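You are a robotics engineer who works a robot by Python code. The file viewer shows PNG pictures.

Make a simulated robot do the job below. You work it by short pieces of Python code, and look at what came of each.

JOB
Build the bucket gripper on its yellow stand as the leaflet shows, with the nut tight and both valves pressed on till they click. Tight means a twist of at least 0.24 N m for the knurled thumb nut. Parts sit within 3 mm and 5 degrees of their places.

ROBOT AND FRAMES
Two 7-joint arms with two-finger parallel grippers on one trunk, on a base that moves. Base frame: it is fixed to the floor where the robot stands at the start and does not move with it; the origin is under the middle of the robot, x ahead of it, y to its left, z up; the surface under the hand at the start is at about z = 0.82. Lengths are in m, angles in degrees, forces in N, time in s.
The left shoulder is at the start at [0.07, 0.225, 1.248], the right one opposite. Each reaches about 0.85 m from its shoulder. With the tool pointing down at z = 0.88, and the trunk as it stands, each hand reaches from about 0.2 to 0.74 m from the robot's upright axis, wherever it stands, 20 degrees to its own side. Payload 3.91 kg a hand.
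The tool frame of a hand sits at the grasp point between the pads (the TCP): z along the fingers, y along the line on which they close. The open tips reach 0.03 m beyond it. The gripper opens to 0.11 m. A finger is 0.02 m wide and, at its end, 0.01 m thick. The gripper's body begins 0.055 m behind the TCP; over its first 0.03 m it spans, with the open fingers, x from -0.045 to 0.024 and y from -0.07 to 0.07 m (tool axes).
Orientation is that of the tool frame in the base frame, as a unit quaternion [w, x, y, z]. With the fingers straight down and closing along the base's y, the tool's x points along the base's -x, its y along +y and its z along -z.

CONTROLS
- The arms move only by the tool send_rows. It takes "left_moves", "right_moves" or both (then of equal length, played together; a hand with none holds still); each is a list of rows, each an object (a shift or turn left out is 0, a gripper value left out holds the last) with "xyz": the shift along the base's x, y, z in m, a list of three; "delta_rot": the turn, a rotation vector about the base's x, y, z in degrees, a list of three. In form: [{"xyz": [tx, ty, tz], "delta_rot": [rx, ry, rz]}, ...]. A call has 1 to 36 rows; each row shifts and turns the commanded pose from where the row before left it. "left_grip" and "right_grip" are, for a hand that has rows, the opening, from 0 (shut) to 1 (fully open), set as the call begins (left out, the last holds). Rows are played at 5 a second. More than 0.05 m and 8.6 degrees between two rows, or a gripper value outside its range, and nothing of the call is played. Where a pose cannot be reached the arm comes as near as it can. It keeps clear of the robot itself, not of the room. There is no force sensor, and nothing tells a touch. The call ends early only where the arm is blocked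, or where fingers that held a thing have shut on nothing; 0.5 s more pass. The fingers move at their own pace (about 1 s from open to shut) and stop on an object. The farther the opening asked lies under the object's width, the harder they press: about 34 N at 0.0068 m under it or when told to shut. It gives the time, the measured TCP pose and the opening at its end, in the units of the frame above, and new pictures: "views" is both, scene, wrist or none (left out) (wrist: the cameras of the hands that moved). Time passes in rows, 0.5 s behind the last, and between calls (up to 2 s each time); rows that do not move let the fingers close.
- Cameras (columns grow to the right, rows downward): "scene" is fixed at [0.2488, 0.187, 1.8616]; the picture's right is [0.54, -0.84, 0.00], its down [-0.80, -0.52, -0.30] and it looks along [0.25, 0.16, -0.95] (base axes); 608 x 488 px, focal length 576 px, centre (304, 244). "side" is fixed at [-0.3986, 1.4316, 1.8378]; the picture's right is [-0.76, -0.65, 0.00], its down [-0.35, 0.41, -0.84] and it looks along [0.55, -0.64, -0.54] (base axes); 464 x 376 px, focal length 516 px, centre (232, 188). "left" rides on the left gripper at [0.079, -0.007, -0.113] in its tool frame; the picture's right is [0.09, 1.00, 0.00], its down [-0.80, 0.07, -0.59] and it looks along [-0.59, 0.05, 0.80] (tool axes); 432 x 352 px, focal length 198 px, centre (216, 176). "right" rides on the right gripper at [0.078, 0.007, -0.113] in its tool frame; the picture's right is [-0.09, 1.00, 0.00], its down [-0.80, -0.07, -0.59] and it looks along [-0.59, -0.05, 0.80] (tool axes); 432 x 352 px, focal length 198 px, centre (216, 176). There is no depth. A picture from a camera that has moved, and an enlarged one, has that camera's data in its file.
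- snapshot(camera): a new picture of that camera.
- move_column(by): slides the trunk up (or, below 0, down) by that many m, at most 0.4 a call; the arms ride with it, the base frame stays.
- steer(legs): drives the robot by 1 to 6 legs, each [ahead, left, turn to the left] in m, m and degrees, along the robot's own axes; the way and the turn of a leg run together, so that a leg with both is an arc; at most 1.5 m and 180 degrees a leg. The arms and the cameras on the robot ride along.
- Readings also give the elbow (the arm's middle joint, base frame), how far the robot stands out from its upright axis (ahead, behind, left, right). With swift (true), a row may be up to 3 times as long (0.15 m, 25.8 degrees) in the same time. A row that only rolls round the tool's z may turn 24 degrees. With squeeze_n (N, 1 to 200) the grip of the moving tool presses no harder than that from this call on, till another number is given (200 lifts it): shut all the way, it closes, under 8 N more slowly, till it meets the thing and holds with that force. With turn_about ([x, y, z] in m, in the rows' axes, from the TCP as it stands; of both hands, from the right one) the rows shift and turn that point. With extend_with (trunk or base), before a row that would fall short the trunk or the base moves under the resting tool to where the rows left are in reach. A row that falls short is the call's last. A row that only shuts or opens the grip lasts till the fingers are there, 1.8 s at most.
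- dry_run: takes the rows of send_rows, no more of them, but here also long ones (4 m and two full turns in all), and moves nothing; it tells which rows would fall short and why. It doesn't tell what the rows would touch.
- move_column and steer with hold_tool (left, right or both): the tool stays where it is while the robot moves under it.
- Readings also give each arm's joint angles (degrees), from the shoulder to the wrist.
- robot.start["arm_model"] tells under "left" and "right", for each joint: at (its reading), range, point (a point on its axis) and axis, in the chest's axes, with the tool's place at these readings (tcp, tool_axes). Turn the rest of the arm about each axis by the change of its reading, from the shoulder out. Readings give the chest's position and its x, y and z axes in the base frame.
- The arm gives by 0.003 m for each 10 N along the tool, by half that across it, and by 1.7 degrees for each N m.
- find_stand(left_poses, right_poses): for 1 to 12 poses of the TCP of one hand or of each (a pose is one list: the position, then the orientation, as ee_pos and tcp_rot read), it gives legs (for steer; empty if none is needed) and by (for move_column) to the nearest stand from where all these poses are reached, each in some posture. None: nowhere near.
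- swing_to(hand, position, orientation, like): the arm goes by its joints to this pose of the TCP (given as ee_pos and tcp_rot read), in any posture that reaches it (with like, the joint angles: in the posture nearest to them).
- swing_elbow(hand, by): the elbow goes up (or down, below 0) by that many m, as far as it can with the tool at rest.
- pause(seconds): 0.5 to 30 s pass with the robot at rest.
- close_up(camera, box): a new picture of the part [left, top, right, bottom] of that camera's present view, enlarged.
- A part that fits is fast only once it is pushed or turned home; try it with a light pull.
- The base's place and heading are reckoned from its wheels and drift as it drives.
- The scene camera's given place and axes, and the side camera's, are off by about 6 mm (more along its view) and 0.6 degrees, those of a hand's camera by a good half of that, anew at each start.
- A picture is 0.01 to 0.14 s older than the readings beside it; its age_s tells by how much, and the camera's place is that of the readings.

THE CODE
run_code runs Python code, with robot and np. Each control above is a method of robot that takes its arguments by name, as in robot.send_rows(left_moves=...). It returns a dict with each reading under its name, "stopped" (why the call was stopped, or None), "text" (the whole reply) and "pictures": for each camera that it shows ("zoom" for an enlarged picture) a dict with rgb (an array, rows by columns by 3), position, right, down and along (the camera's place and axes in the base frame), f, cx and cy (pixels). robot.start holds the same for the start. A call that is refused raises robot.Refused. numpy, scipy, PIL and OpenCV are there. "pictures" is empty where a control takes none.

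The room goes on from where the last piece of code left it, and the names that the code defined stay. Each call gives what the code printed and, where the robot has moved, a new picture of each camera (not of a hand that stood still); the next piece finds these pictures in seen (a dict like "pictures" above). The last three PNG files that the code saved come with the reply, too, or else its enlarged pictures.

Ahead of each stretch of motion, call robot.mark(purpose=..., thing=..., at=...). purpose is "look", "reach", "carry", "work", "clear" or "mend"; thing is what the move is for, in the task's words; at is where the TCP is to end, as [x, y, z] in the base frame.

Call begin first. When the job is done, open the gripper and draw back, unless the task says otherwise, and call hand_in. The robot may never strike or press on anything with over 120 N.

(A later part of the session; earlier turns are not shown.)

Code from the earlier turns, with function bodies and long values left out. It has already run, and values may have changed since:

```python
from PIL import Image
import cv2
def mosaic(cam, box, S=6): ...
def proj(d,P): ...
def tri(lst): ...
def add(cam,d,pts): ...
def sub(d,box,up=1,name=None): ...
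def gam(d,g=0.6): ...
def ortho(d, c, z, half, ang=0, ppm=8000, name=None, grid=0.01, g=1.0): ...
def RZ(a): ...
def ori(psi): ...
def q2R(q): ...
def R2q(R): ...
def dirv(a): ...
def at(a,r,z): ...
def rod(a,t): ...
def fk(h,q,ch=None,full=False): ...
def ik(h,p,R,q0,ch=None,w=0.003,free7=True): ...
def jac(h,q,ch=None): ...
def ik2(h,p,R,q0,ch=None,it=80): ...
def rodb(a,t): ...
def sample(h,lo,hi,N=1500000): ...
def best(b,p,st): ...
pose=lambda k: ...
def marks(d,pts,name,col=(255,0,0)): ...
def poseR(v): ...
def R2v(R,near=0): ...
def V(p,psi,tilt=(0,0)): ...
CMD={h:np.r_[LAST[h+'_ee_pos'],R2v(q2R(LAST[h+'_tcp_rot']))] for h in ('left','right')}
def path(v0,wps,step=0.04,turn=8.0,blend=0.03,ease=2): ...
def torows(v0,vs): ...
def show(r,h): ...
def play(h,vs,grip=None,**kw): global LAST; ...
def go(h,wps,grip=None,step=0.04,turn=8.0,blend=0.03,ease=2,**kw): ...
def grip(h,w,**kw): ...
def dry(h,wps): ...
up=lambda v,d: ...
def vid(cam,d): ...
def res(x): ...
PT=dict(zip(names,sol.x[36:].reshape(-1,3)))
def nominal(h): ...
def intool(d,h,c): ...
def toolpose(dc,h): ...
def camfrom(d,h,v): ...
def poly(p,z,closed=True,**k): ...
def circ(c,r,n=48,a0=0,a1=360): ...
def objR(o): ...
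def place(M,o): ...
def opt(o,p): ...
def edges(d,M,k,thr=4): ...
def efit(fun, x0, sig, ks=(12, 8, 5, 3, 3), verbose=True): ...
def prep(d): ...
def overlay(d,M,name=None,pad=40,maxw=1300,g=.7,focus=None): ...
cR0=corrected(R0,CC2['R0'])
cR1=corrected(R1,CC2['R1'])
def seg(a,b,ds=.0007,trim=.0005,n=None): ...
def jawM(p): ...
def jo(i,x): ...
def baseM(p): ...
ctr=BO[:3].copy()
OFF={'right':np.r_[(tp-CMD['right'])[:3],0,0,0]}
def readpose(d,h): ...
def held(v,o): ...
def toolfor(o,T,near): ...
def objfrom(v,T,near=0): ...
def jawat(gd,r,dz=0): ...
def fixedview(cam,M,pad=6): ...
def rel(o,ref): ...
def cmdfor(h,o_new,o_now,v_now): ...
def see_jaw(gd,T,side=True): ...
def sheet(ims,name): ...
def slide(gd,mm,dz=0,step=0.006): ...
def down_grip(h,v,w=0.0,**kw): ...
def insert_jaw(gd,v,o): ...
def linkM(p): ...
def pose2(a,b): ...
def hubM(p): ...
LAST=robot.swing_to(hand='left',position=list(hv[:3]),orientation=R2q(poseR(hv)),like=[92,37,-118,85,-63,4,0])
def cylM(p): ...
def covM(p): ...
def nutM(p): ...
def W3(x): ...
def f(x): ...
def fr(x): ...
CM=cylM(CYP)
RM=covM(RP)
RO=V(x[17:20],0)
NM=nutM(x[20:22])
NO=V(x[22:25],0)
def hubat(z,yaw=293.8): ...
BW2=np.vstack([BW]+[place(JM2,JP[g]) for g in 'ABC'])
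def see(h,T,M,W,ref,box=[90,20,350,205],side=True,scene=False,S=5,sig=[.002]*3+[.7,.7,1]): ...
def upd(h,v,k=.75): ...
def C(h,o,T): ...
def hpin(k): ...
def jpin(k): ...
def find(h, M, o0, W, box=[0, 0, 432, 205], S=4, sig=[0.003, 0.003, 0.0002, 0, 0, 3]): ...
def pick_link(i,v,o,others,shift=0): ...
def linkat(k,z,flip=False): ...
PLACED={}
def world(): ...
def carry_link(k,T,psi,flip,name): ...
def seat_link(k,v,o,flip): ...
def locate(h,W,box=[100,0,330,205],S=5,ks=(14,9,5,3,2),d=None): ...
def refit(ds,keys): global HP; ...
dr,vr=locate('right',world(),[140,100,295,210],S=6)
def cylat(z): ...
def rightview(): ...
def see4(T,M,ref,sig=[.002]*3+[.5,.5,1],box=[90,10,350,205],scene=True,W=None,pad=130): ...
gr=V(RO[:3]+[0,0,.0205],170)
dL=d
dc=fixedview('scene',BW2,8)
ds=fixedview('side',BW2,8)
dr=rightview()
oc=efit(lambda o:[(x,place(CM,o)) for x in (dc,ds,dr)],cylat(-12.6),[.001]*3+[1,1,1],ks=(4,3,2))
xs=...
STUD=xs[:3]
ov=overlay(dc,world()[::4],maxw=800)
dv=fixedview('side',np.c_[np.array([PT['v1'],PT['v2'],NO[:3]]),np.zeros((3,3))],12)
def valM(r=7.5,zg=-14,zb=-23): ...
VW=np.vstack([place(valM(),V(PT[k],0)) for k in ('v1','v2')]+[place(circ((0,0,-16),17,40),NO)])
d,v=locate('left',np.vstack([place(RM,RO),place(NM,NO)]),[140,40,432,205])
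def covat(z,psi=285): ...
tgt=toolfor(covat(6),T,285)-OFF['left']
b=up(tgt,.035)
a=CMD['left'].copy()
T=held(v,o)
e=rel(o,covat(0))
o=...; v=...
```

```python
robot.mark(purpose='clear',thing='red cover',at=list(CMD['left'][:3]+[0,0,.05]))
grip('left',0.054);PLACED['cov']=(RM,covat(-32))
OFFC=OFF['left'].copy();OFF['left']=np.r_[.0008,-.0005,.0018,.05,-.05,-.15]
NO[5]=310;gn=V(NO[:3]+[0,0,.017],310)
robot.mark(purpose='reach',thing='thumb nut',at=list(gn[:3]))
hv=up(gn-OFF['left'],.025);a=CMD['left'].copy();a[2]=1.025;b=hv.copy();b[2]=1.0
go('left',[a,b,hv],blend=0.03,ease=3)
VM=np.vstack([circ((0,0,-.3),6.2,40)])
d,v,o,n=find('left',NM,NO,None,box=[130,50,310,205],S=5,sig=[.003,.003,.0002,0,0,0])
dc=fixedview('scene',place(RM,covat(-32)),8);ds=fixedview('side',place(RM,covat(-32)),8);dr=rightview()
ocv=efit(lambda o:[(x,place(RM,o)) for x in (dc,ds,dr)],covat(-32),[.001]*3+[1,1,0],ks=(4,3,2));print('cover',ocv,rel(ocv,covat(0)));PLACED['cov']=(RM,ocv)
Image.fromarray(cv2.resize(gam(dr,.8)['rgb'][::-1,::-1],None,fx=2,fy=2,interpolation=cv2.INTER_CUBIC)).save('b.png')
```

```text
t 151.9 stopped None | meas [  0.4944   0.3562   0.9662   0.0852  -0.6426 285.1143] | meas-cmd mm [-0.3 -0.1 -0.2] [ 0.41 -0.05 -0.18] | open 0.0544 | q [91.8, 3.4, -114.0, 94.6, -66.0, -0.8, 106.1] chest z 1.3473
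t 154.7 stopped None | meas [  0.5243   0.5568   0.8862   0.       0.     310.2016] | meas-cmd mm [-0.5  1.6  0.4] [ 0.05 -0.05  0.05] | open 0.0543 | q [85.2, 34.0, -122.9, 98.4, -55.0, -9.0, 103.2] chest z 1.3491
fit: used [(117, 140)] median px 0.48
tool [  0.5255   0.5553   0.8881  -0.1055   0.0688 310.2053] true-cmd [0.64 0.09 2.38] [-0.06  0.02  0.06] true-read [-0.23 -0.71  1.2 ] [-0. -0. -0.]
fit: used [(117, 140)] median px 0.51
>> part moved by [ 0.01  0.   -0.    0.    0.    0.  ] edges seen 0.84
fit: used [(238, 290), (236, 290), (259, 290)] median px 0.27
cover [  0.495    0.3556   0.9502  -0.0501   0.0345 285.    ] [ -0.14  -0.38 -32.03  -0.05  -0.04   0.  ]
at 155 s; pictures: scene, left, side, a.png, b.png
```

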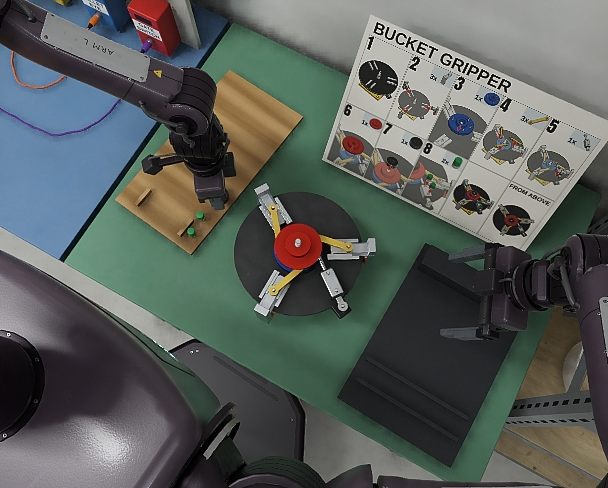

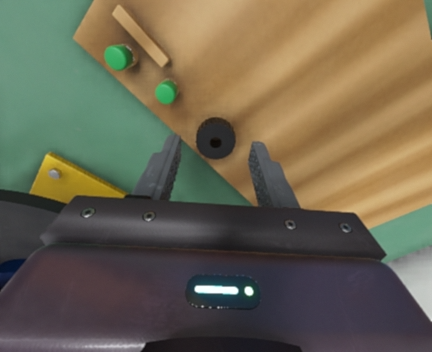

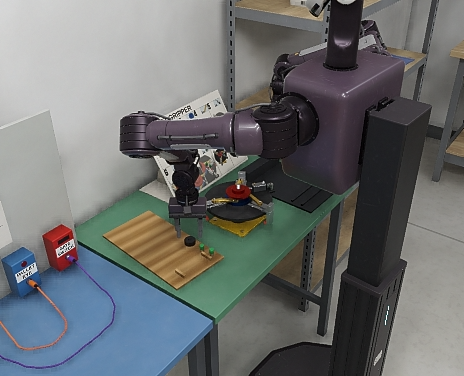

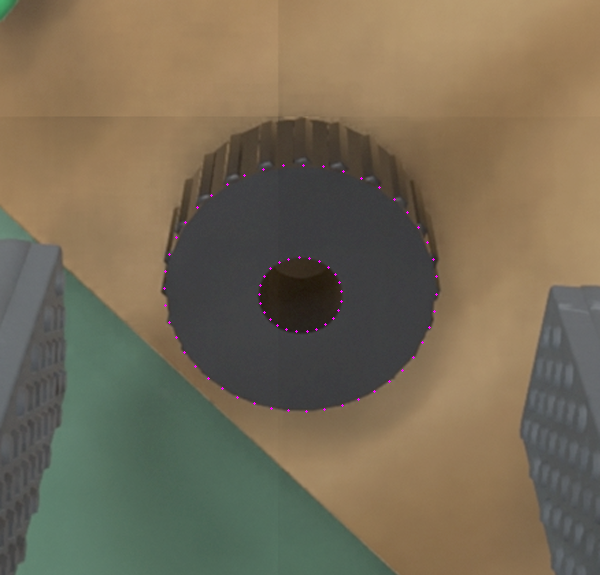

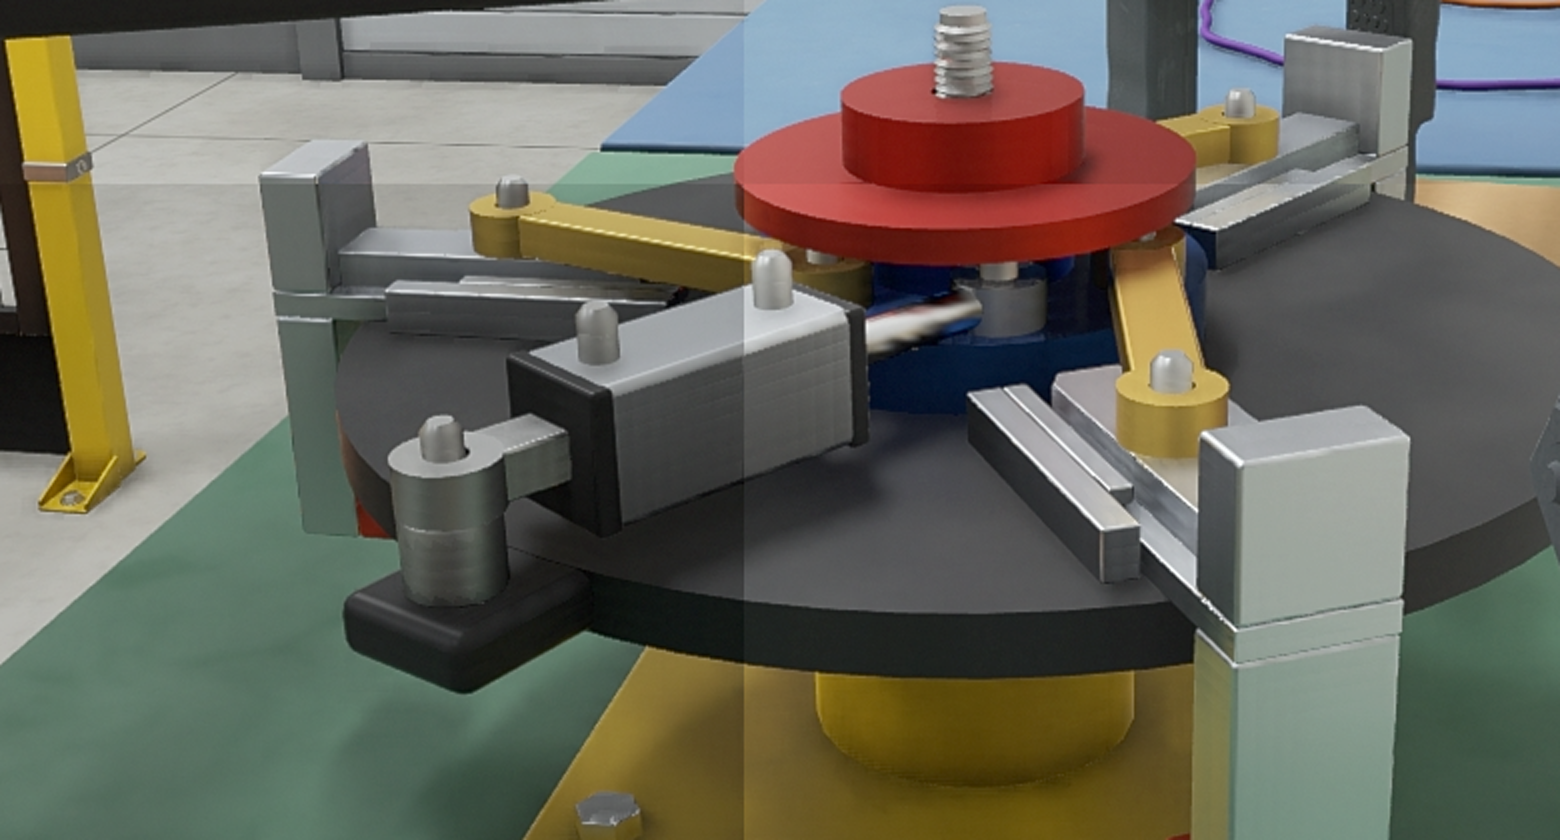

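```python
def elev(d,c,hw,z0,z1,ppm=30000,g=.8,ticks=True):
    # upright view of the vertical plane through c, facing the camera
    u=np.array([c[0],c[1],0])-np.r_[d['position'][:2],0];u/=np.linalg.norm(u);r=np.array([u[1],-u[0],0])
    W,H=int(2*hw*ppm),int((z1-z0)*ppm);jj,ii=np.meshgrid(np.arange(W)+.5,np.arange(H)+.5)
    P=np.array([c[0],c[1],z1])+((jj-W/2)/ppm)[...,None]*r-(ii/ppm)[...,None]*np.array([0,0,1.])
    uv=proj(d,P.reshape(-1,3)).reshape(H,W,2).astype(np.float32)-.5
    im=cv2.remap(d['rgb'],uv[...,0],uv[...,1],cv2.INTER_CUBIC);im=(255*(im/255.)**g).astype(np.uint8)
    if ticks:
        for k in range(int((z1-z0)*1000)+1): y=int(H-k*ppm/1000);cv2.line(im,(0,y),(24 if k%5==0 else 10,y),(255,0,255),1)
    return im
sheet([elev(x,STUD,.01,.945,.97,g=1.5,ppm=24000) for x in (dr,ds)],'b.png')
upd('left',v,.6)
go('left',[gn-OFF['left']],grip=0.048,step=.013,ease=1)
d,v=locate('left',place(NM,NO),[130,50,310,205]);print(rel(v,gn))
```

```text
t 155.9 stopped None | meas [  0.5249   0.5555   0.8598   0.0482   0.1039 310.2016] | meas-cmd mm [-0.   0.7 -0.6] [0.03 0.1  0.17] | open 0.0483 | q [81.8, 32.2, -123.4, 94.5, -52.6, -9.9, 101.5] chest z 1.349
fit: used [(112, 140)] median px 0.42
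tool [  0.5253   0.5542   0.863   -0.042    0.1948 310.2258] true-cmd [ 0.34 -0.67  2.64] [-0.06  0.19  0.2 ] true-read [ 0.49 -0.57  0.7 ] [-0. -0. -0.]
[ 0.17 -0.61  0.49 -0.18  0.09  0.23]
at 156 s; pictures: scene, left, side, b.png
```

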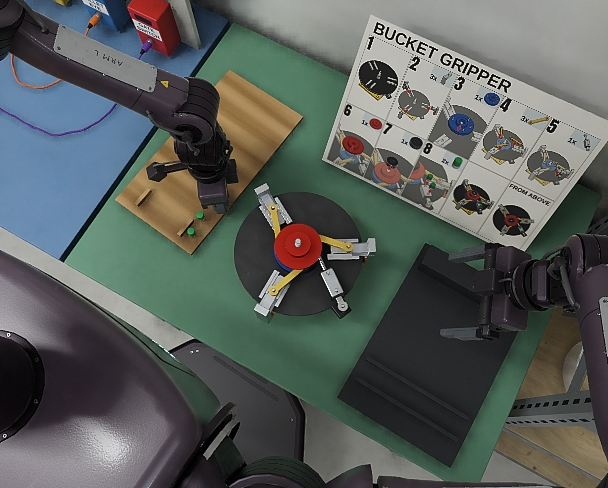

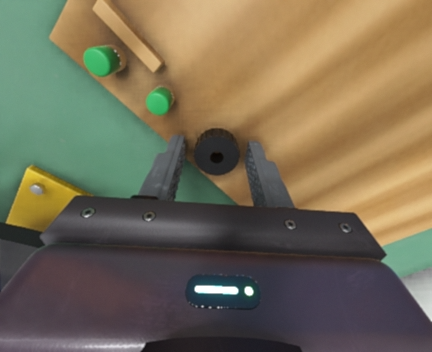

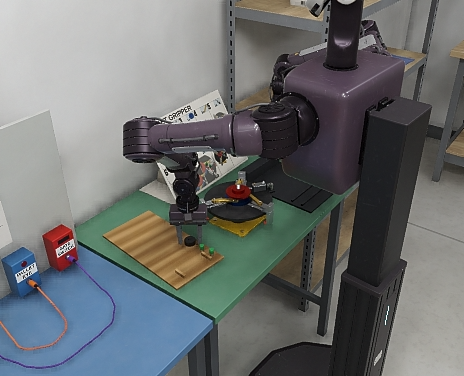

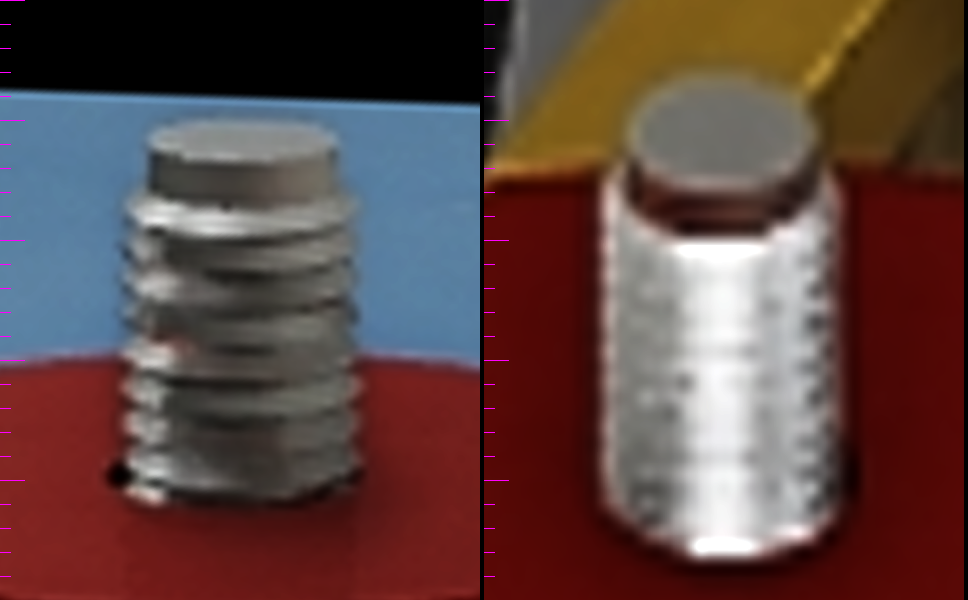

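```python
grip('left',0.0)
d,v=locate('left',place(NM,NO),[130,50,310,205])
T=held(v,NO);print(T[0])
assert .031<LAST['left_opening']<.036
def nutat(z,psi=340): return V([STUD[0],STUD[1],STUD[2]+.016+z/1000],psi)
OFFW=OFF['left'].copy();OFF['left']=np.r_[0,-.0002,.0035,.2,.1,-.15]
robot.mark(purpose='carry',thing='thumb nut',at=list(toolfor(nutat(-2),T,340)[:3]))
tgt=toolfor(nutat(5),T,340)-OFF['left'];b=up(tgt,.035);a=CMD['left'].copy();a[2]=1.01
go('left',[a,b,tgt],blend=0.035,ease=3)
vs,v,o=see4(T,NM,nutat(0),sig=[.002]*3+[.1,.1,0],pad=80,scene=False)
```

```text
t 157.0 stopped None | meas [  0.5252   0.5554   0.8602   0.2004   0.1596 310.2016] | meas-cmd mm [ 0.3  0.6 -0.2] [0.19 0.15 0.17] | open 0.033 | q [81.8, 32.1, -123.3, 94.3, -52.8, -9.7, 101.6] chest z 1.3491
fit: used [(108, 140)] median px 0.48
tool [  0.5261   0.5544   0.8634   0.0341   0.229  310.1411] true-cmd [ 1.18 -0.44  3.  ] [0.02 0.22 0.11] true-read [ 0.48 -0.3   1.96] [-0. -0. -0.]
[ 0.0005 -0.0001  0.0179]
t 160.1 stopped None | meas [  0.4953   0.3561   0.9996  -0.3584  -0.0538 340.1898] | meas-cmd mm [-0.6  0.4 -0. ] [-0.07 -0.17 -0.1 ] | open 0.033 | q [93.2, 5.4, -109.0, 96.5, -70.7, 0.8, 161.2] chest z 1.3486
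fit: used [(1692, 3854)] median px 0.49
tool [  0.4953   0.3554   1.0023  -0.325    0.1534 339.9953] true-cmd [-0.63 -0.34  2.63] [-0.04  0.04 -0.3 ] true-read [-0.52 -0.18  1.95] [-0.02  0.22 -0.1 ]
>> wrist only [-0.39 -0.4   4.01 -0.21 -0.14 -0.15]
fit: used [(97, 140), (0, 140), (104, 140)] median px 0.44
>> all cameras [-0.4  -0.42  4.1  -0.21 -0.13 -0.15] in tool [ 0.0004 -0.0001  0.0179]
at 160 s; pictures: scene, left, side, a.png
```

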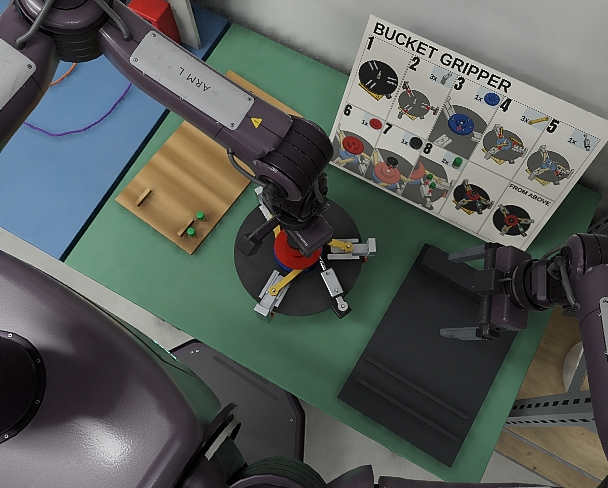

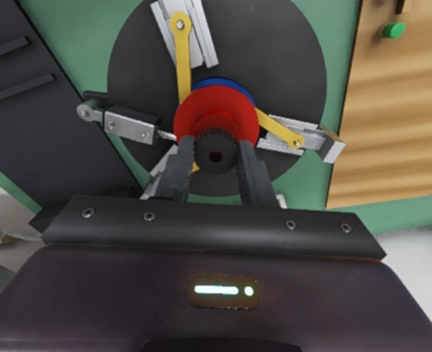

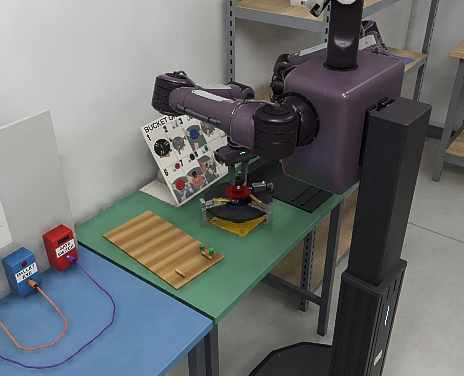

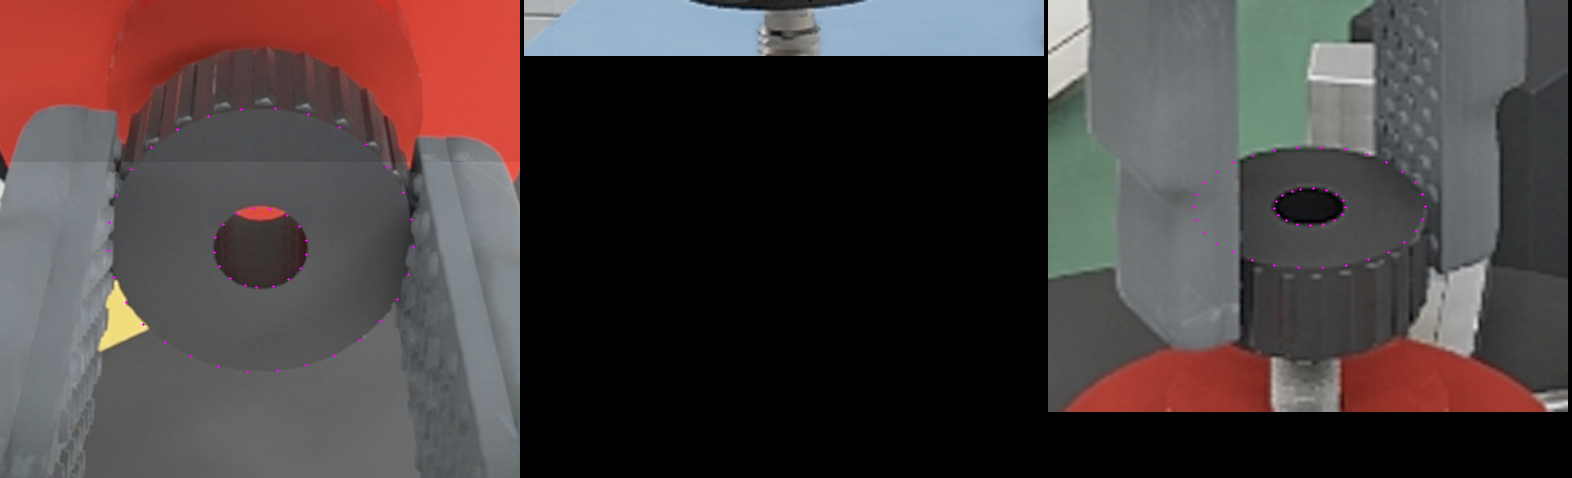

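```python
T=held(v,o);upd('left',v,.6)
def nutcmd(z):
    c=C('left',nutat(z),T);c[3:5]=-OFF['left'][3:5];return c
go('left',[nutcmd(2),nutcmd(-3.5)],step=.004,blend=.002,ease=1)
vs,v,o=see4(T,NM,nutat(0),sig=[.002]*3+[.3,.3,0],pad=80,scene=False)
sheet([elev(x,STUD,.03,.945,.985,ppm=12000) for x in vs[1:3]],'b.png')
```

```text
t 160.9 stopped None | meas [  0.4964   0.3564   0.9916  -0.2256   0.0399 339.9641] | meas-cmd mm [ 0.2  0.5 -0.1] [-0.17  0.1  -0.41] | open 0.033 | q [92.4, 5.4, -109.6, 95.8, -70.1, 0.2, 160.4] chest z 1.3486
fit: used [(1655, 3854)] median px 0.48
tool [  0.4963   0.3559   0.995   -0.2958   0.1703 339.9333] true-cmd [ 0.15 -0.02  3.28] [-0.24  0.23 -0.45] true-read [-1.39 -2.21  2.77] [-0.04  0.17 -0.08]
>> wrist only [ 0.72  0.4  -3.6  -0.22 -0.05 -0.21]
fit: used [(92, 140), (0, 140), (100, 140)] median px 0.41
>> all cameras [ 0.49  0.38 -3.14 -0.25  0.03 -0.21] in tool [ 0.0003 -0.0001  0.0178]
at 161 s; pictures: scene, left, side, a.png, b.png
```

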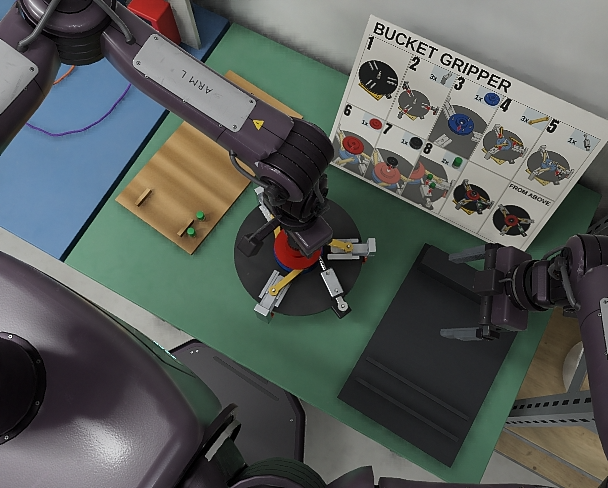

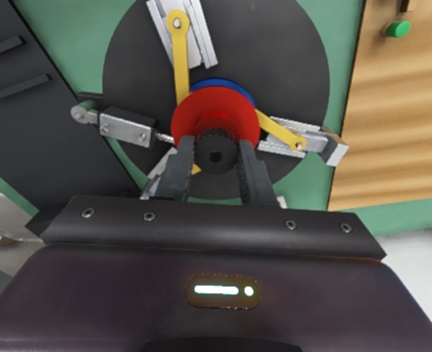

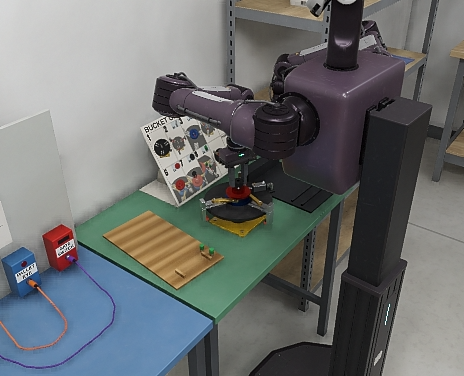

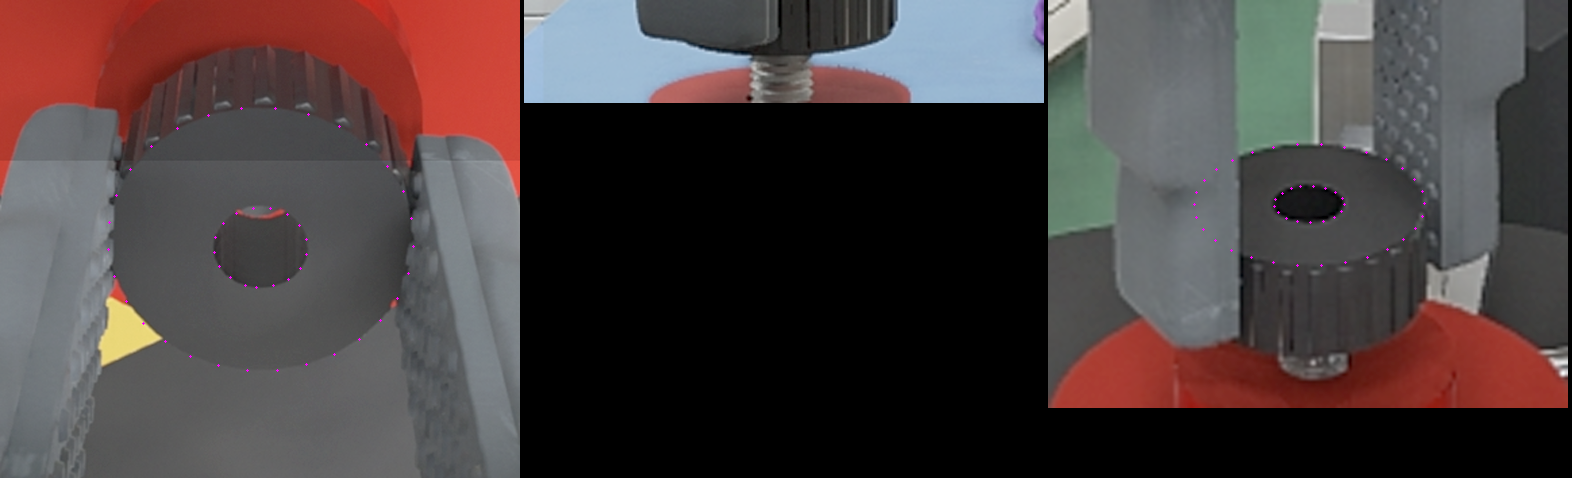

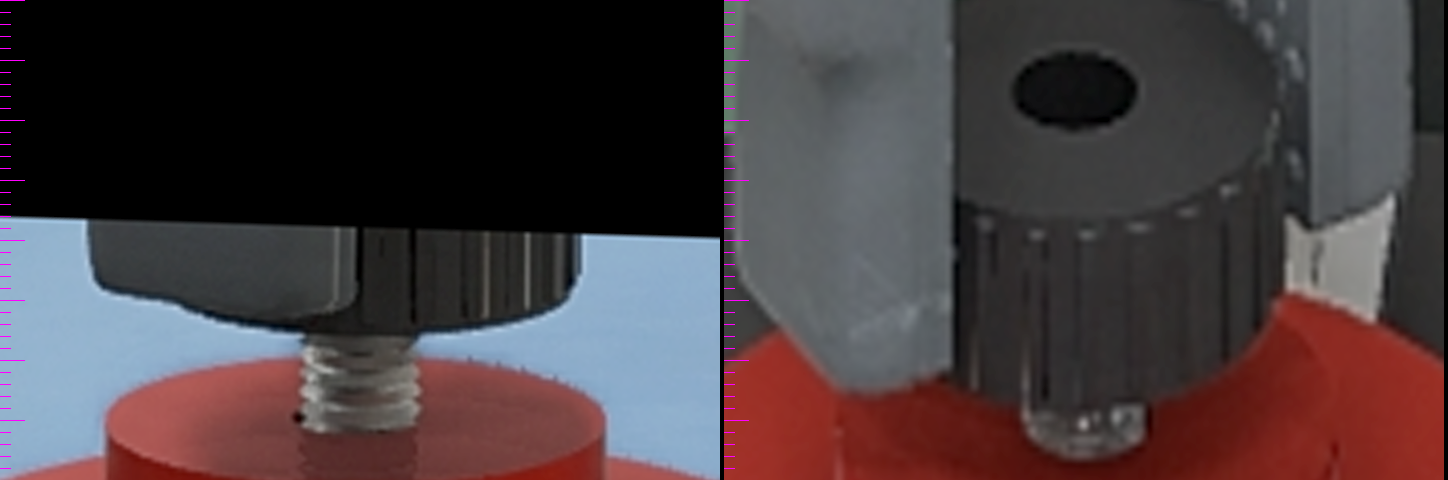

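```python
robot.mark(purpose='work',thing='thumb nut',at=[STUD[0],STUD[1],.984])
upd('left',v,.5)
play('left',[nutcmd(-5.5)])
NM2=np.vstack([NM])
def rightview():
    d=prep(mosaic('right',[150,135,280,212],6))
    v=efit(lambda v:[(camfrom(d,'right',v),world())],vr,[.001]*3+[.05]*3,ks=(6,3,2),verbose=False)
    return camfrom(d,'right',v)
vs,v,o=see4(T,NM,nutat(0),sig=[.002]*3+[.3,.3,0],pad=80,scene=False)
sheet([elev(x,STUD,.03,.945,.985,ppm=9000) for x in vs[1:3]],'a.png')
```

```text
t 161.4 stopped None | meas [  0.4968   0.3556   0.9901  -0.0581  -0.3387 340.5481] | meas-cmd mm [ 0.9 -0.1  0.6] [-0.15 -0.19  0.07] | open 0.0328 | q [92.2, 5.1, -109.7, 95.8, -70.2, -0.3, 161.1] chest z 1.3486
fit: used [(1660, 3854)] median px 0.49
tool [  0.4961   0.3561   0.9933  -0.104   -0.1511 340.4307] true-cmd [0.12 0.36 3.79] [-0.2  -0.   -0.05] true-read [-0.03 -0.78  3.22] [ 0.03  0.11 -0.23]
>> wrist only [ 0.47  0.6  -5.29  0.07 -0.33  0.29]
fit: used [(81, 140), (0, 140), (105, 140)] median px 0.45
>> all cameras [ 0.08  0.59 -4.53  0.04 -0.26  0.29] in tool [ 0.0004 -0.0001  0.0176]
at 161 s; pictures: scene, side, a.png
```

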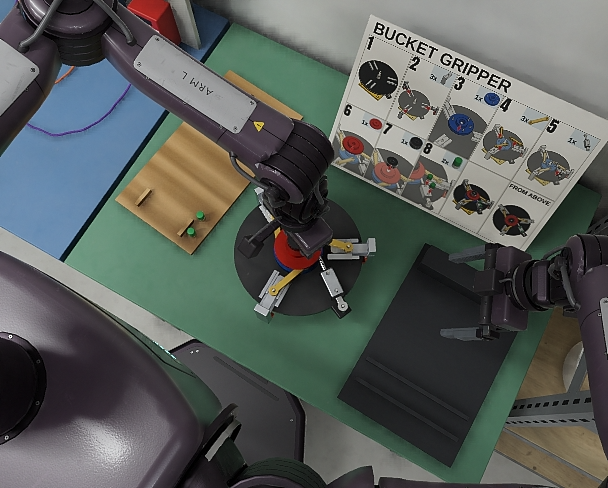

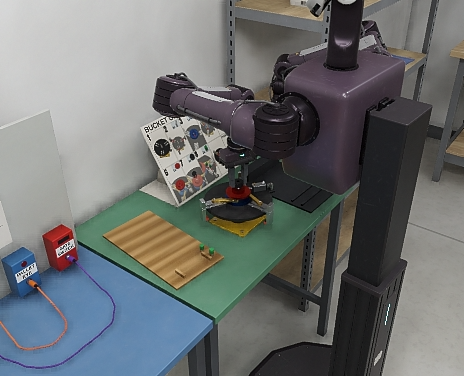

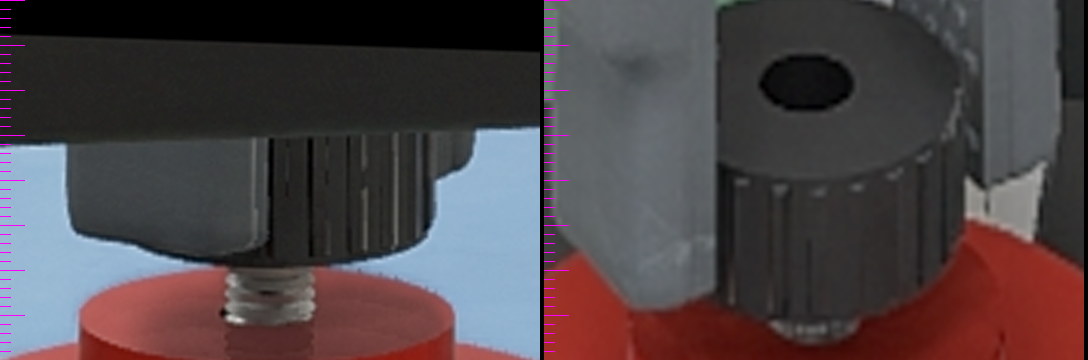

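```python
NB=circ((0,0,-16),17.1,50,292-55,292+55)
NZ=[-4.6]
def nutz(guess=None,name='a.png'):
    z0=NZ[-1] if guess is None else guess
    ds=fixedview('side',place(NM,nutat(z0,0)),12);dr=rightview()
    best=None
    for dz in (-2,-1,0,1,2):
        o=efit(lambda o:[(ds,place(NM,o)),(dr,place(NB,o))],nutat(z0+dz,0),[.0005,.0005,.002,0,0,0],ks=(4,3,2),verbose=False)
        sc=sum((np.linalg.norm(e[0]-proj(x,M[:,:3]),axis=1)[e[2]]<.8).sum() for x,M in ((ds,place(NM,o)),(dr,place(NB,o))) for e in [edges(x,M,2)])
        if best is None or sc>best[0]: best=(sc,o)
    o=best[1];e=rel(o,nutat(0,0));NZ.append(e[2]);print('>> nut',e[:3],'gap to cover mm',round((o[2]-.016-ocv[2])*1000,2),'score',best[0])
    sheet([elev(x,STUD,.03,.94,.985,ppm=9000) for x in (dr,ds)],name);return e[2]
nutz()
def roll(h,ang,dz=0,per=20,grip=None,**kw):
    v1=CMD[h]+np.r_[0,0,dz/1000,0,0,ang]
    vs=path(CMD[h],[v1],turn=per,ease=1)
    try: return play(h,vs,grip,**kw)
    except robot.Refused as e:
        print('refused',e);raise
roll('left',-322,dz=-2.5,per=18)
nutz(-6)
```

```text
>> nut [ 0.63  0.16 -4.73] gap to cover mm 9.29 score 144
t 165.6 stopped None | meas [ 0.4964  0.3565  0.9872  0.2446 -0.0762 18.529 ] | meas-cmd mm [0.5 0.8 0.2] [0.15 0.07 0.05] | open 0.0328 | q [113.2, -7.7, -133.0, 100.0, -41.5, 15.4, -145.7] chest z 1.3483
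>> nut [ 0.06  0.   -8.45] gap to cover mm 5.58 score 81
at 166 s; pictures: scene, left, side, a.png
```

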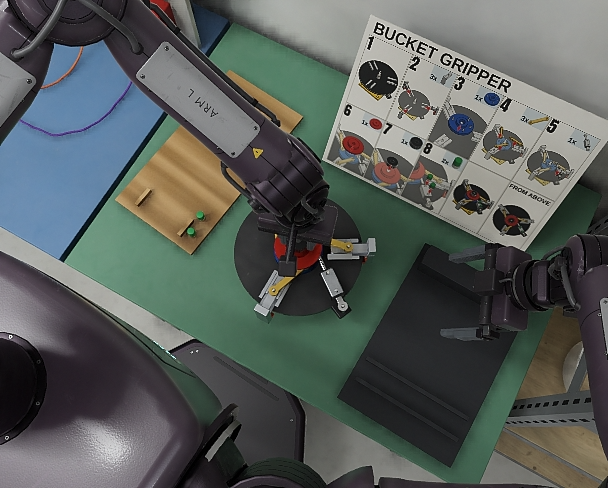

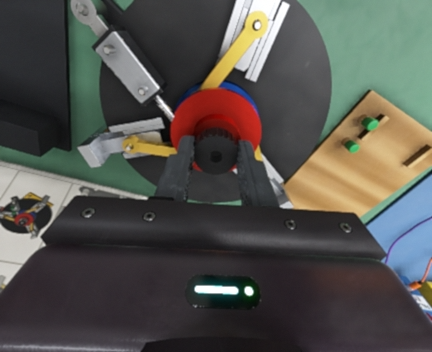

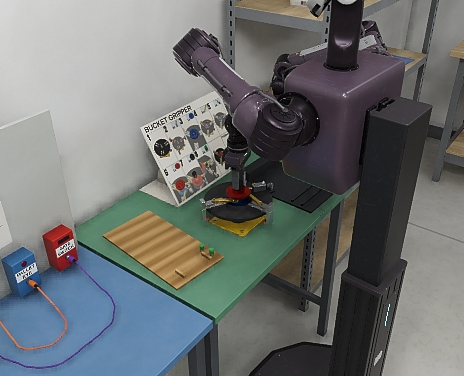

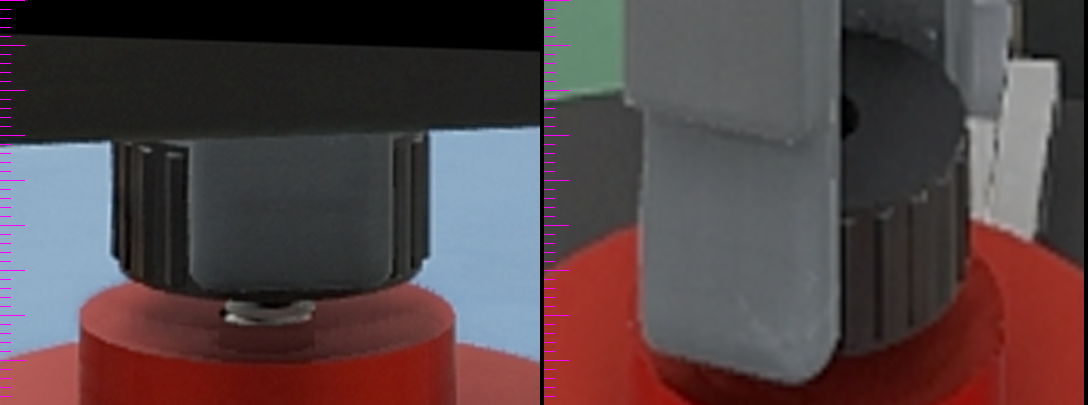

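```python
d,v=locate('left',world(),[90,10,350,205])
o=efit(lambda o:[(d,place(NM,o))],nutat(-8.45,18),[.0005,.0005,.0003,.3,.3,0],ks=(8,5,3,2));print(rel(o,nutat(0,0)),held(v,o)[0])
grip('left',0.046)
nutz()
d,v=locate('left',world(),[90,10,350,205])
```

```text
fit: used [(1561, 3854)] median px 0.49
tool [ 0.4954  0.3557  0.99    0.0407  0.0102 18.4305] true-cmd [-0.52 -0.01  2.95] [-0.05  0.16 -0.05] true-read [-1.23 -2.33  1.53] [-0.18  0.04 -0.09]
fit: used [(115, 140)] median px 0.73
[-0.03 -0.06 -8.59 -0.05  0.13 18.  ] [ 0.0002 -0.0002  0.0183]
t 166.5 stopped None | meas [ 0.4971  0.3563  0.9874  0.2446 -0.0762 18.529 ] | meas-cmd mm [1.2 0.6 0.4] [0.15 0.07 0.05] | open 0.0461 | q [113.4, -7.7, -132.9, 99.9, -41.6, 15.7, -145.7] chest z 1.3484
>> nut [ 0.08 -0.06 -8.44] gap to cover mm 5.59 score 81
fit: used [(1473, 3854)] median px 0.47
tool [ 0.4965  0.3553  0.9915  0.0632  0.0751 18.3953] true-cmd [ 0.53 -0.39  4.45] [-0.03  0.22 -0.09] true-read [-2.02 -1.14  1.9 ] [-0.19  0.19 -0.17]
at 166 s; pictures: scene, left, side, a.png
```

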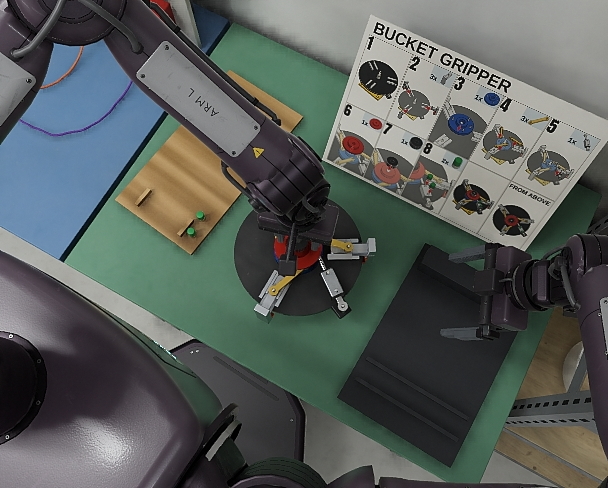

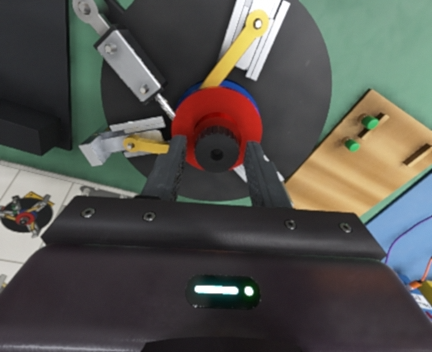

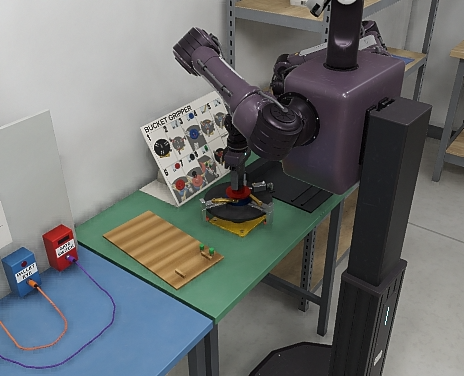

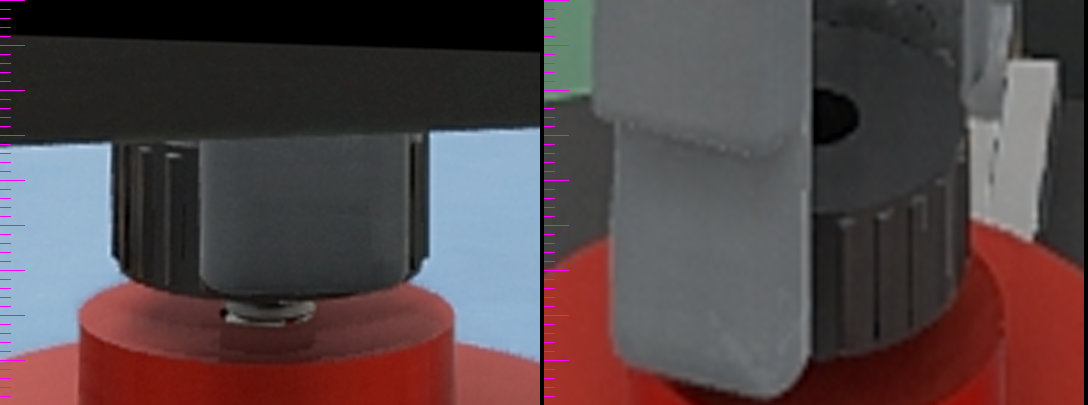

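```python
OFF['left']=np.r_[.0001,-.0001,.0038,-.08,.15,-.15]
def rewind(z,psi=338):
    v1=V([STUD[0],STUD[1],STUD[2]+.016+z/1000+.0178],psi)-OFF['left'];v1[3:5]=CMD['left'][3:5]
    play('left',path(CMD['left'],[v1],turn=23,ease=1))
rewind(NZ[-1])
grip('left',0.0,squeeze_n=25)
nutz()
roll('left',-322,dz=-2.6,per=20)
nutz(NZ[-1]-2.6)
d,v=locate('left',world(),[90,10,350,205])
```

```text
t 170.0 stopped None | meas [  0.497    0.3549   0.9869   0.1814  -0.2685 338.0991] | meas-cmd mm [ 1.7 -0.8  1.1] [ 0.09 -0.12 -0.05] | open 0.0461 | q [86.9, 6.1, -104.4, 94.0, -75.6, -4.5, 156.1] chest z 1.3483
t 171.7 stopped None | meas [  0.4966   0.3559   0.9882   0.3157  -0.1778 338.0991] | meas-cmd mm [1.3 0.2 2.4] [ 0.22 -0.03 -0.05] | open 0.0338 | q [86.9, 6.0, -104.4, 93.8, -75.7, -4.4, 156.0] chest z 1.3483
>> nut [ 0.17 -0.08 -8.45] gap to cover mm 5.58 score 140
t 175.7 stopped None | meas [ 0.4973  0.3563  0.986   0.2591 -0.1949 16.0981] | meas-cmd mm [2.  0.6 2.8] [ 0.17 -0.05 -0.05] | open 0.0338 | q [113.6, -8.1, -133.7, 99.9, -40.7, 15.5, -147.9] chest z 1.3473
>> nut [ 0.19 -0.1  -9.82] gap to cover mm 4.21 score 91
fit: used [(1607, 3854)] median px 0.52
tool [ 0.4967  0.3561  0.9888  0.0736 -0.0934 15.9921] true-cmd [1.45 0.42 5.55] [-0.02  0.05 -0.16] true-read [-1.02 -1.05  1.92] [-0.15  0.18 -0.24]
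at 176 s; pictures: scene, left, side, a.png
```

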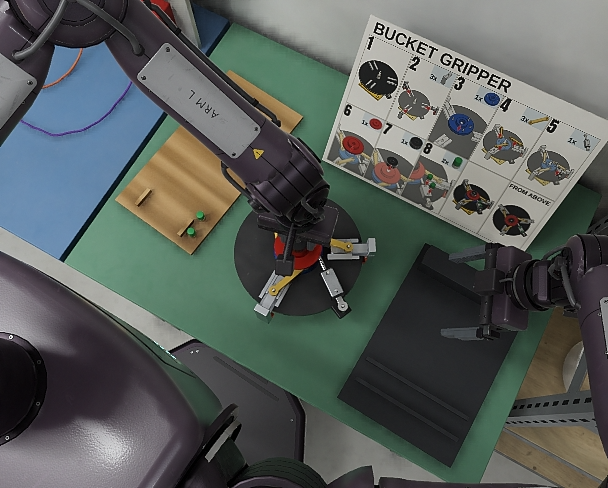

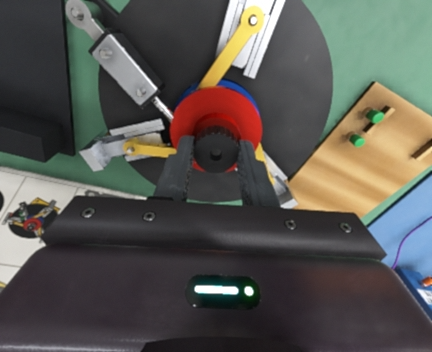

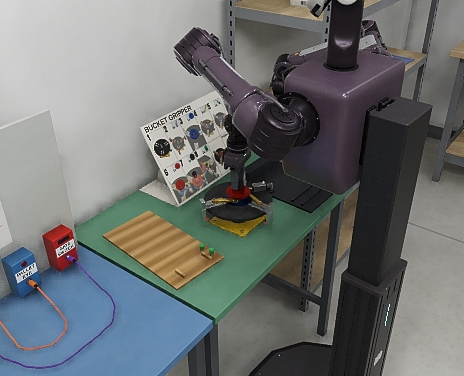

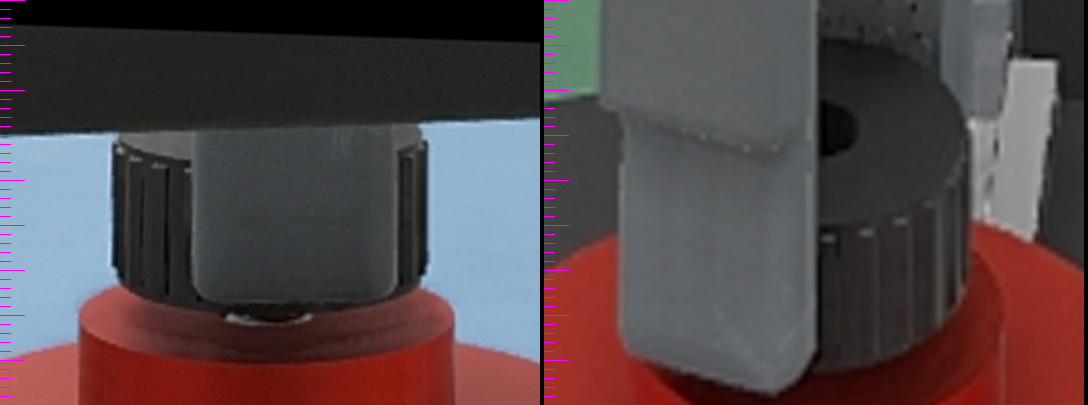

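```python
OFF['left'][:3]=[.0007,0,.004]
for i in range(2):
    grip('left',0.046)
    rewind(NZ[-1],347)
    grip('left',0.0)
    roll('left',-345,dz=-1.45,per=22)
    nutz(NZ[-1]-1.44)
```

```text
t 176.5 stopped None | meas [ 0.4966  0.3571  0.9835  0.3565 -0.0653 16.0981] | meas-cmd mm [1.3 1.4 0.3] [ 0.26  0.08 -0.05] | open 0.0456 | q [113.2, -8.3, -133.9, 99.8, -40.6, 15.3, -147.9] chest z 1.3472
t 180.1 stopped None | meas [  0.4972   0.3554   0.9838   0.3543   0.0754 347.1425] | meas-cmd mm [ 2.5 -0.2 -0.5] [ 0.26  0.22 -0.01] | open 0.0456 | q [86.0, 6.1, -104.5, 93.2, -75.5, -5.0, 164.5] chest z 1.3496
t 181.6 stopped None | meas [  0.4958   0.356    0.9842   0.1267   0.101  347.1425] | meas-cmd mm [ 1.1  0.4 -0.1] [ 0.03  0.25 -0.01] | open 0.0338 | q [86.0, 6.2, -104.3, 93.3, -75.5, -5.0, 164.4] chest z 1.3494
t 185.5 stopped None | meas [0.4965 0.3565 0.9828 0.1146 0.0022 2.177 ] | meas-cmd mm [ 1.8  0.9 -0. ] [0.02 0.15 0.03] | open 0.0338 | q [114.1, -9.2, -135.0, 99.8, -38.7, 15.9, -160.9] chest z 1.3478
>> nut [  0.01  -0.46 -11.4 ] gap to cover mm 2.62 score 107
t 186.4 stopped None | meas [0.4964 0.356  0.9826 0.1146 0.0022 2.177 ] | meas-cmd mm [ 1.7  0.4 -0.2] [0.02 0.15 0.03] | open 0.0458 | q [114.0, -9.2, -135.0, 99.7, -38.8, 16.0, -160.9] chest z 1.3479
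t 190.2 stopped None | meas [  0.4967   0.3569   0.9833   0.2028  -0.2528 347.4841] | meas-cmd mm [2.  1.3 0.6] [ 0.11 -0.1   0.33] | open 0.0458 | q [87.7, 5.9, -105.8, 93.9, -74.3, -3.8, 165.7] chest z 1.3456
t 191.8 stopped None | meas [  0.4964   0.3562   0.9828   0.1011  -0.1266 347.2564] | meas-cmd mm [1.7 0.6 0.1] [0.01 0.02 0.11] | open 0.033 | q [87.5, 6.0, -105.8, 94.1, -74.1, -4.0, 165.4] chest z 1.3462
t 195.8 stopped None | meas [ 0.4968  0.3561  0.9809  0.1182 -0.2273  1.8333] | meas-cmd mm [ 2.1  0.5 -0.3] [ 0.03 -0.08 -0.32] | open 0.033 | q [115.0, -10.0, -136.1, 100.2, -37.0, 16.0, -160.0] chest z 1.3466
>> nut [  0.17  -0.19 -12.77] gap to cover mm 1.25 score 94
at 196 s; pictures: scene, left, side, a.png
```

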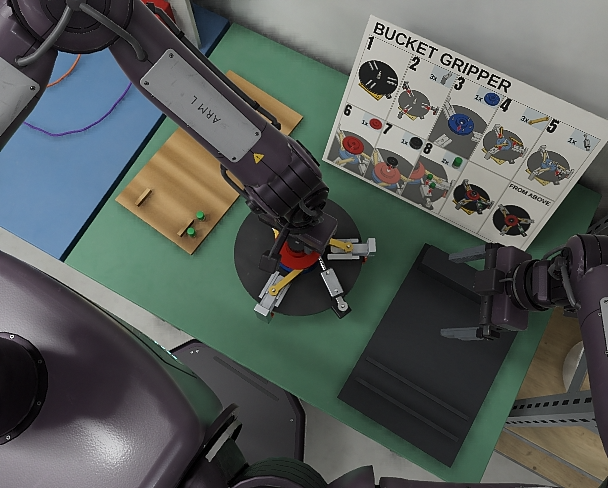

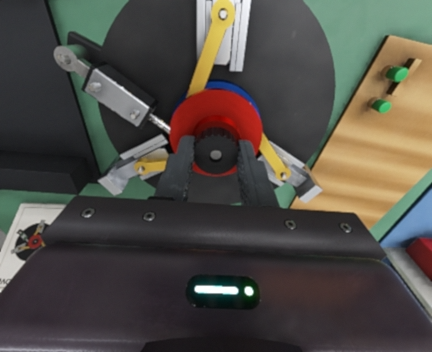

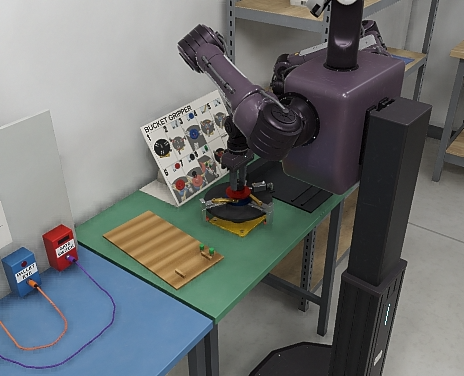

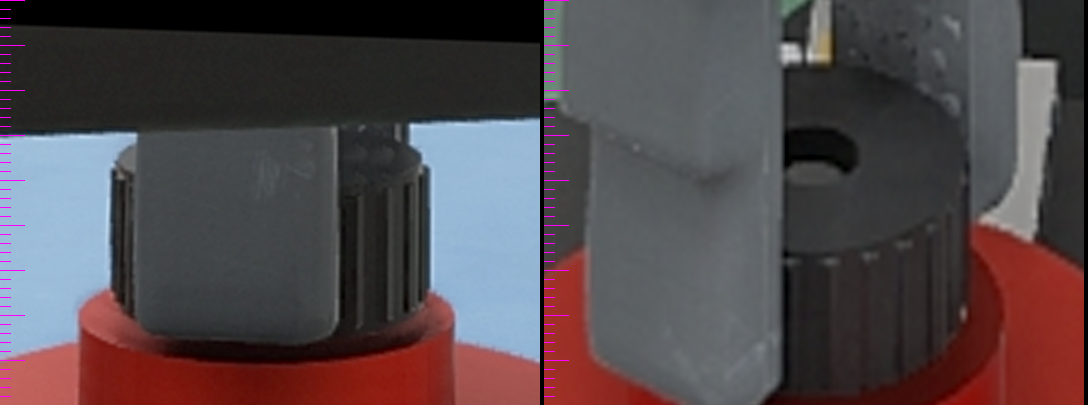

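```python
KN=[]
def knurl(z):
    d,v=locate('left',world(),[90,10,350,205])
    o=efit(lambda o:[(d,place(NM,o))],nutat(z,v[5]),[.001,.001,.0001,0,0,0],ks=(8,5,3,2),verbose=False)
    an=np.arange(-60,60,.125);zz=np.arange(2,-8,-.1)
    A,Z=np.meshgrid(np.radians(180+an),zz);P=np.c_[17.3*np.cos(A).ravel(),17.3*np.sin(A).ravel(),Z.ravel()]/1000
    uv=proj(d,objR(o).apply(P)+o[:3]).reshape(len(zz),len(an),2).astype(np.float32)-.5
    im=cv2.remap(d['rgb'],uv[...,0],uv[...,1],cv2.INTER_CUBIC);s=im[26:38].mean((0,2));s=s-s.mean();w=np.hanning(len(an))
    amp=[abs((s*w*np.exp(-1j*n*np.radians(an))).sum()) for n in range(16,33)];c=(s*w*np.exp(1j*24*np.radians(an))).sum()
    print('>> ribs',16+int(np.argmax(amp)),'phase in hand',round(np.degrees(np.angle(c))/24,2),'yaw lag',round(v[5]-CMD['left'][5],2),'read lag',round(readpose(d,'left')[5]-CMD['left'][5],2))
    KN.append((255*(im/255.)**.6).astype(np.uint8));Image.fromarray(np.vstack(KN[-6:])).save('b.png')
grip('left',0.046)
rewind(NZ[-1]+1,347)
grip('left',0.0);knurl(NZ[-1])
roll('left',-280,dz=-1.17,per=22)
nutz(NZ[-1]-1.17);knurl(NZ[-1])
```

```text
t 196.5 stopped None | meas [ 0.4963  0.3574  0.9808  0.1185 -0.2272  1.9479] | meas-cmd mm [ 1.6  1.8 -0.4] [ 0.03 -0.08 -0.2 ] | open 0.0462 | q [115.1, -10.0, -136.1, 100.2, -37.0, 16.1, -160.1] chest z 1.3466
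t 200.3 stopped None | meas [  0.4974   0.3566   0.9818   0.2404   0.0884 347.2564] | meas-cmd mm [ 2.7  1.  -0.5] [0.15 0.24 0.11] | open 0.0462 | q [85.1, 6.5, -103.3, 93.3, -76.5, -5.8, 164.2] chest z 1.3483
t 201.9 stopped None | meas [  0.4973   0.3551   0.9833   0.2404   0.0887 347.3702] | meas-cmd mm [ 2.6 -0.5  1. ] [0.15 0.24 0.22] | open 0.0338 | q [85.1, 6.5, -103.2, 93.1, -76.5, -5.8, 164.2] chest z 1.3484
fit: used [(1703, 3854)] median px 0.49
tool [  0.4968   0.3554   0.9864   0.0972   0.1895 347.2405] true-cmd [ 2.13 -0.21  4.09] [0.01 0.34 0.09] true-read [-1.74 -1.71  1.83] [-0.13  0.19 -0.18]
>> ribs 24 phase in hand -2.1 yaw lag 0.09 read lag 0.14
t 205.1 stopped None | meas [ 0.4973  0.3574  0.9823  0.4131 -0.0014 66.9988] | meas-cmd mm [2.6 1.8 1.2] [ 0.32  0.15 -0.15] | open 0.0338 | q [109.5, -5.4, -130.1, 98.9, -46.3, 13.2, -100.2] chest z 1.3483
>> nut [  0.15  -0.2  -13.93] gap to cover mm 0.09 score 93
fit: used [(1886, 3854)] median px 0.48
tool [ 0.4957  0.3568  0.9851 -0.0046 -0.0202 66.8863] true-cmd [1.07 1.22 3.98] [-0.1   0.13 -0.26] true-read [-1.95 -1.39  3.36] [-0.31  0.09 -0.16]
>> ribs 23 phase in hand -2.3 yaw lag -0.26 read lag -0.22
at 205 s; pictures: scene, left, side, a.png, b.png
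```

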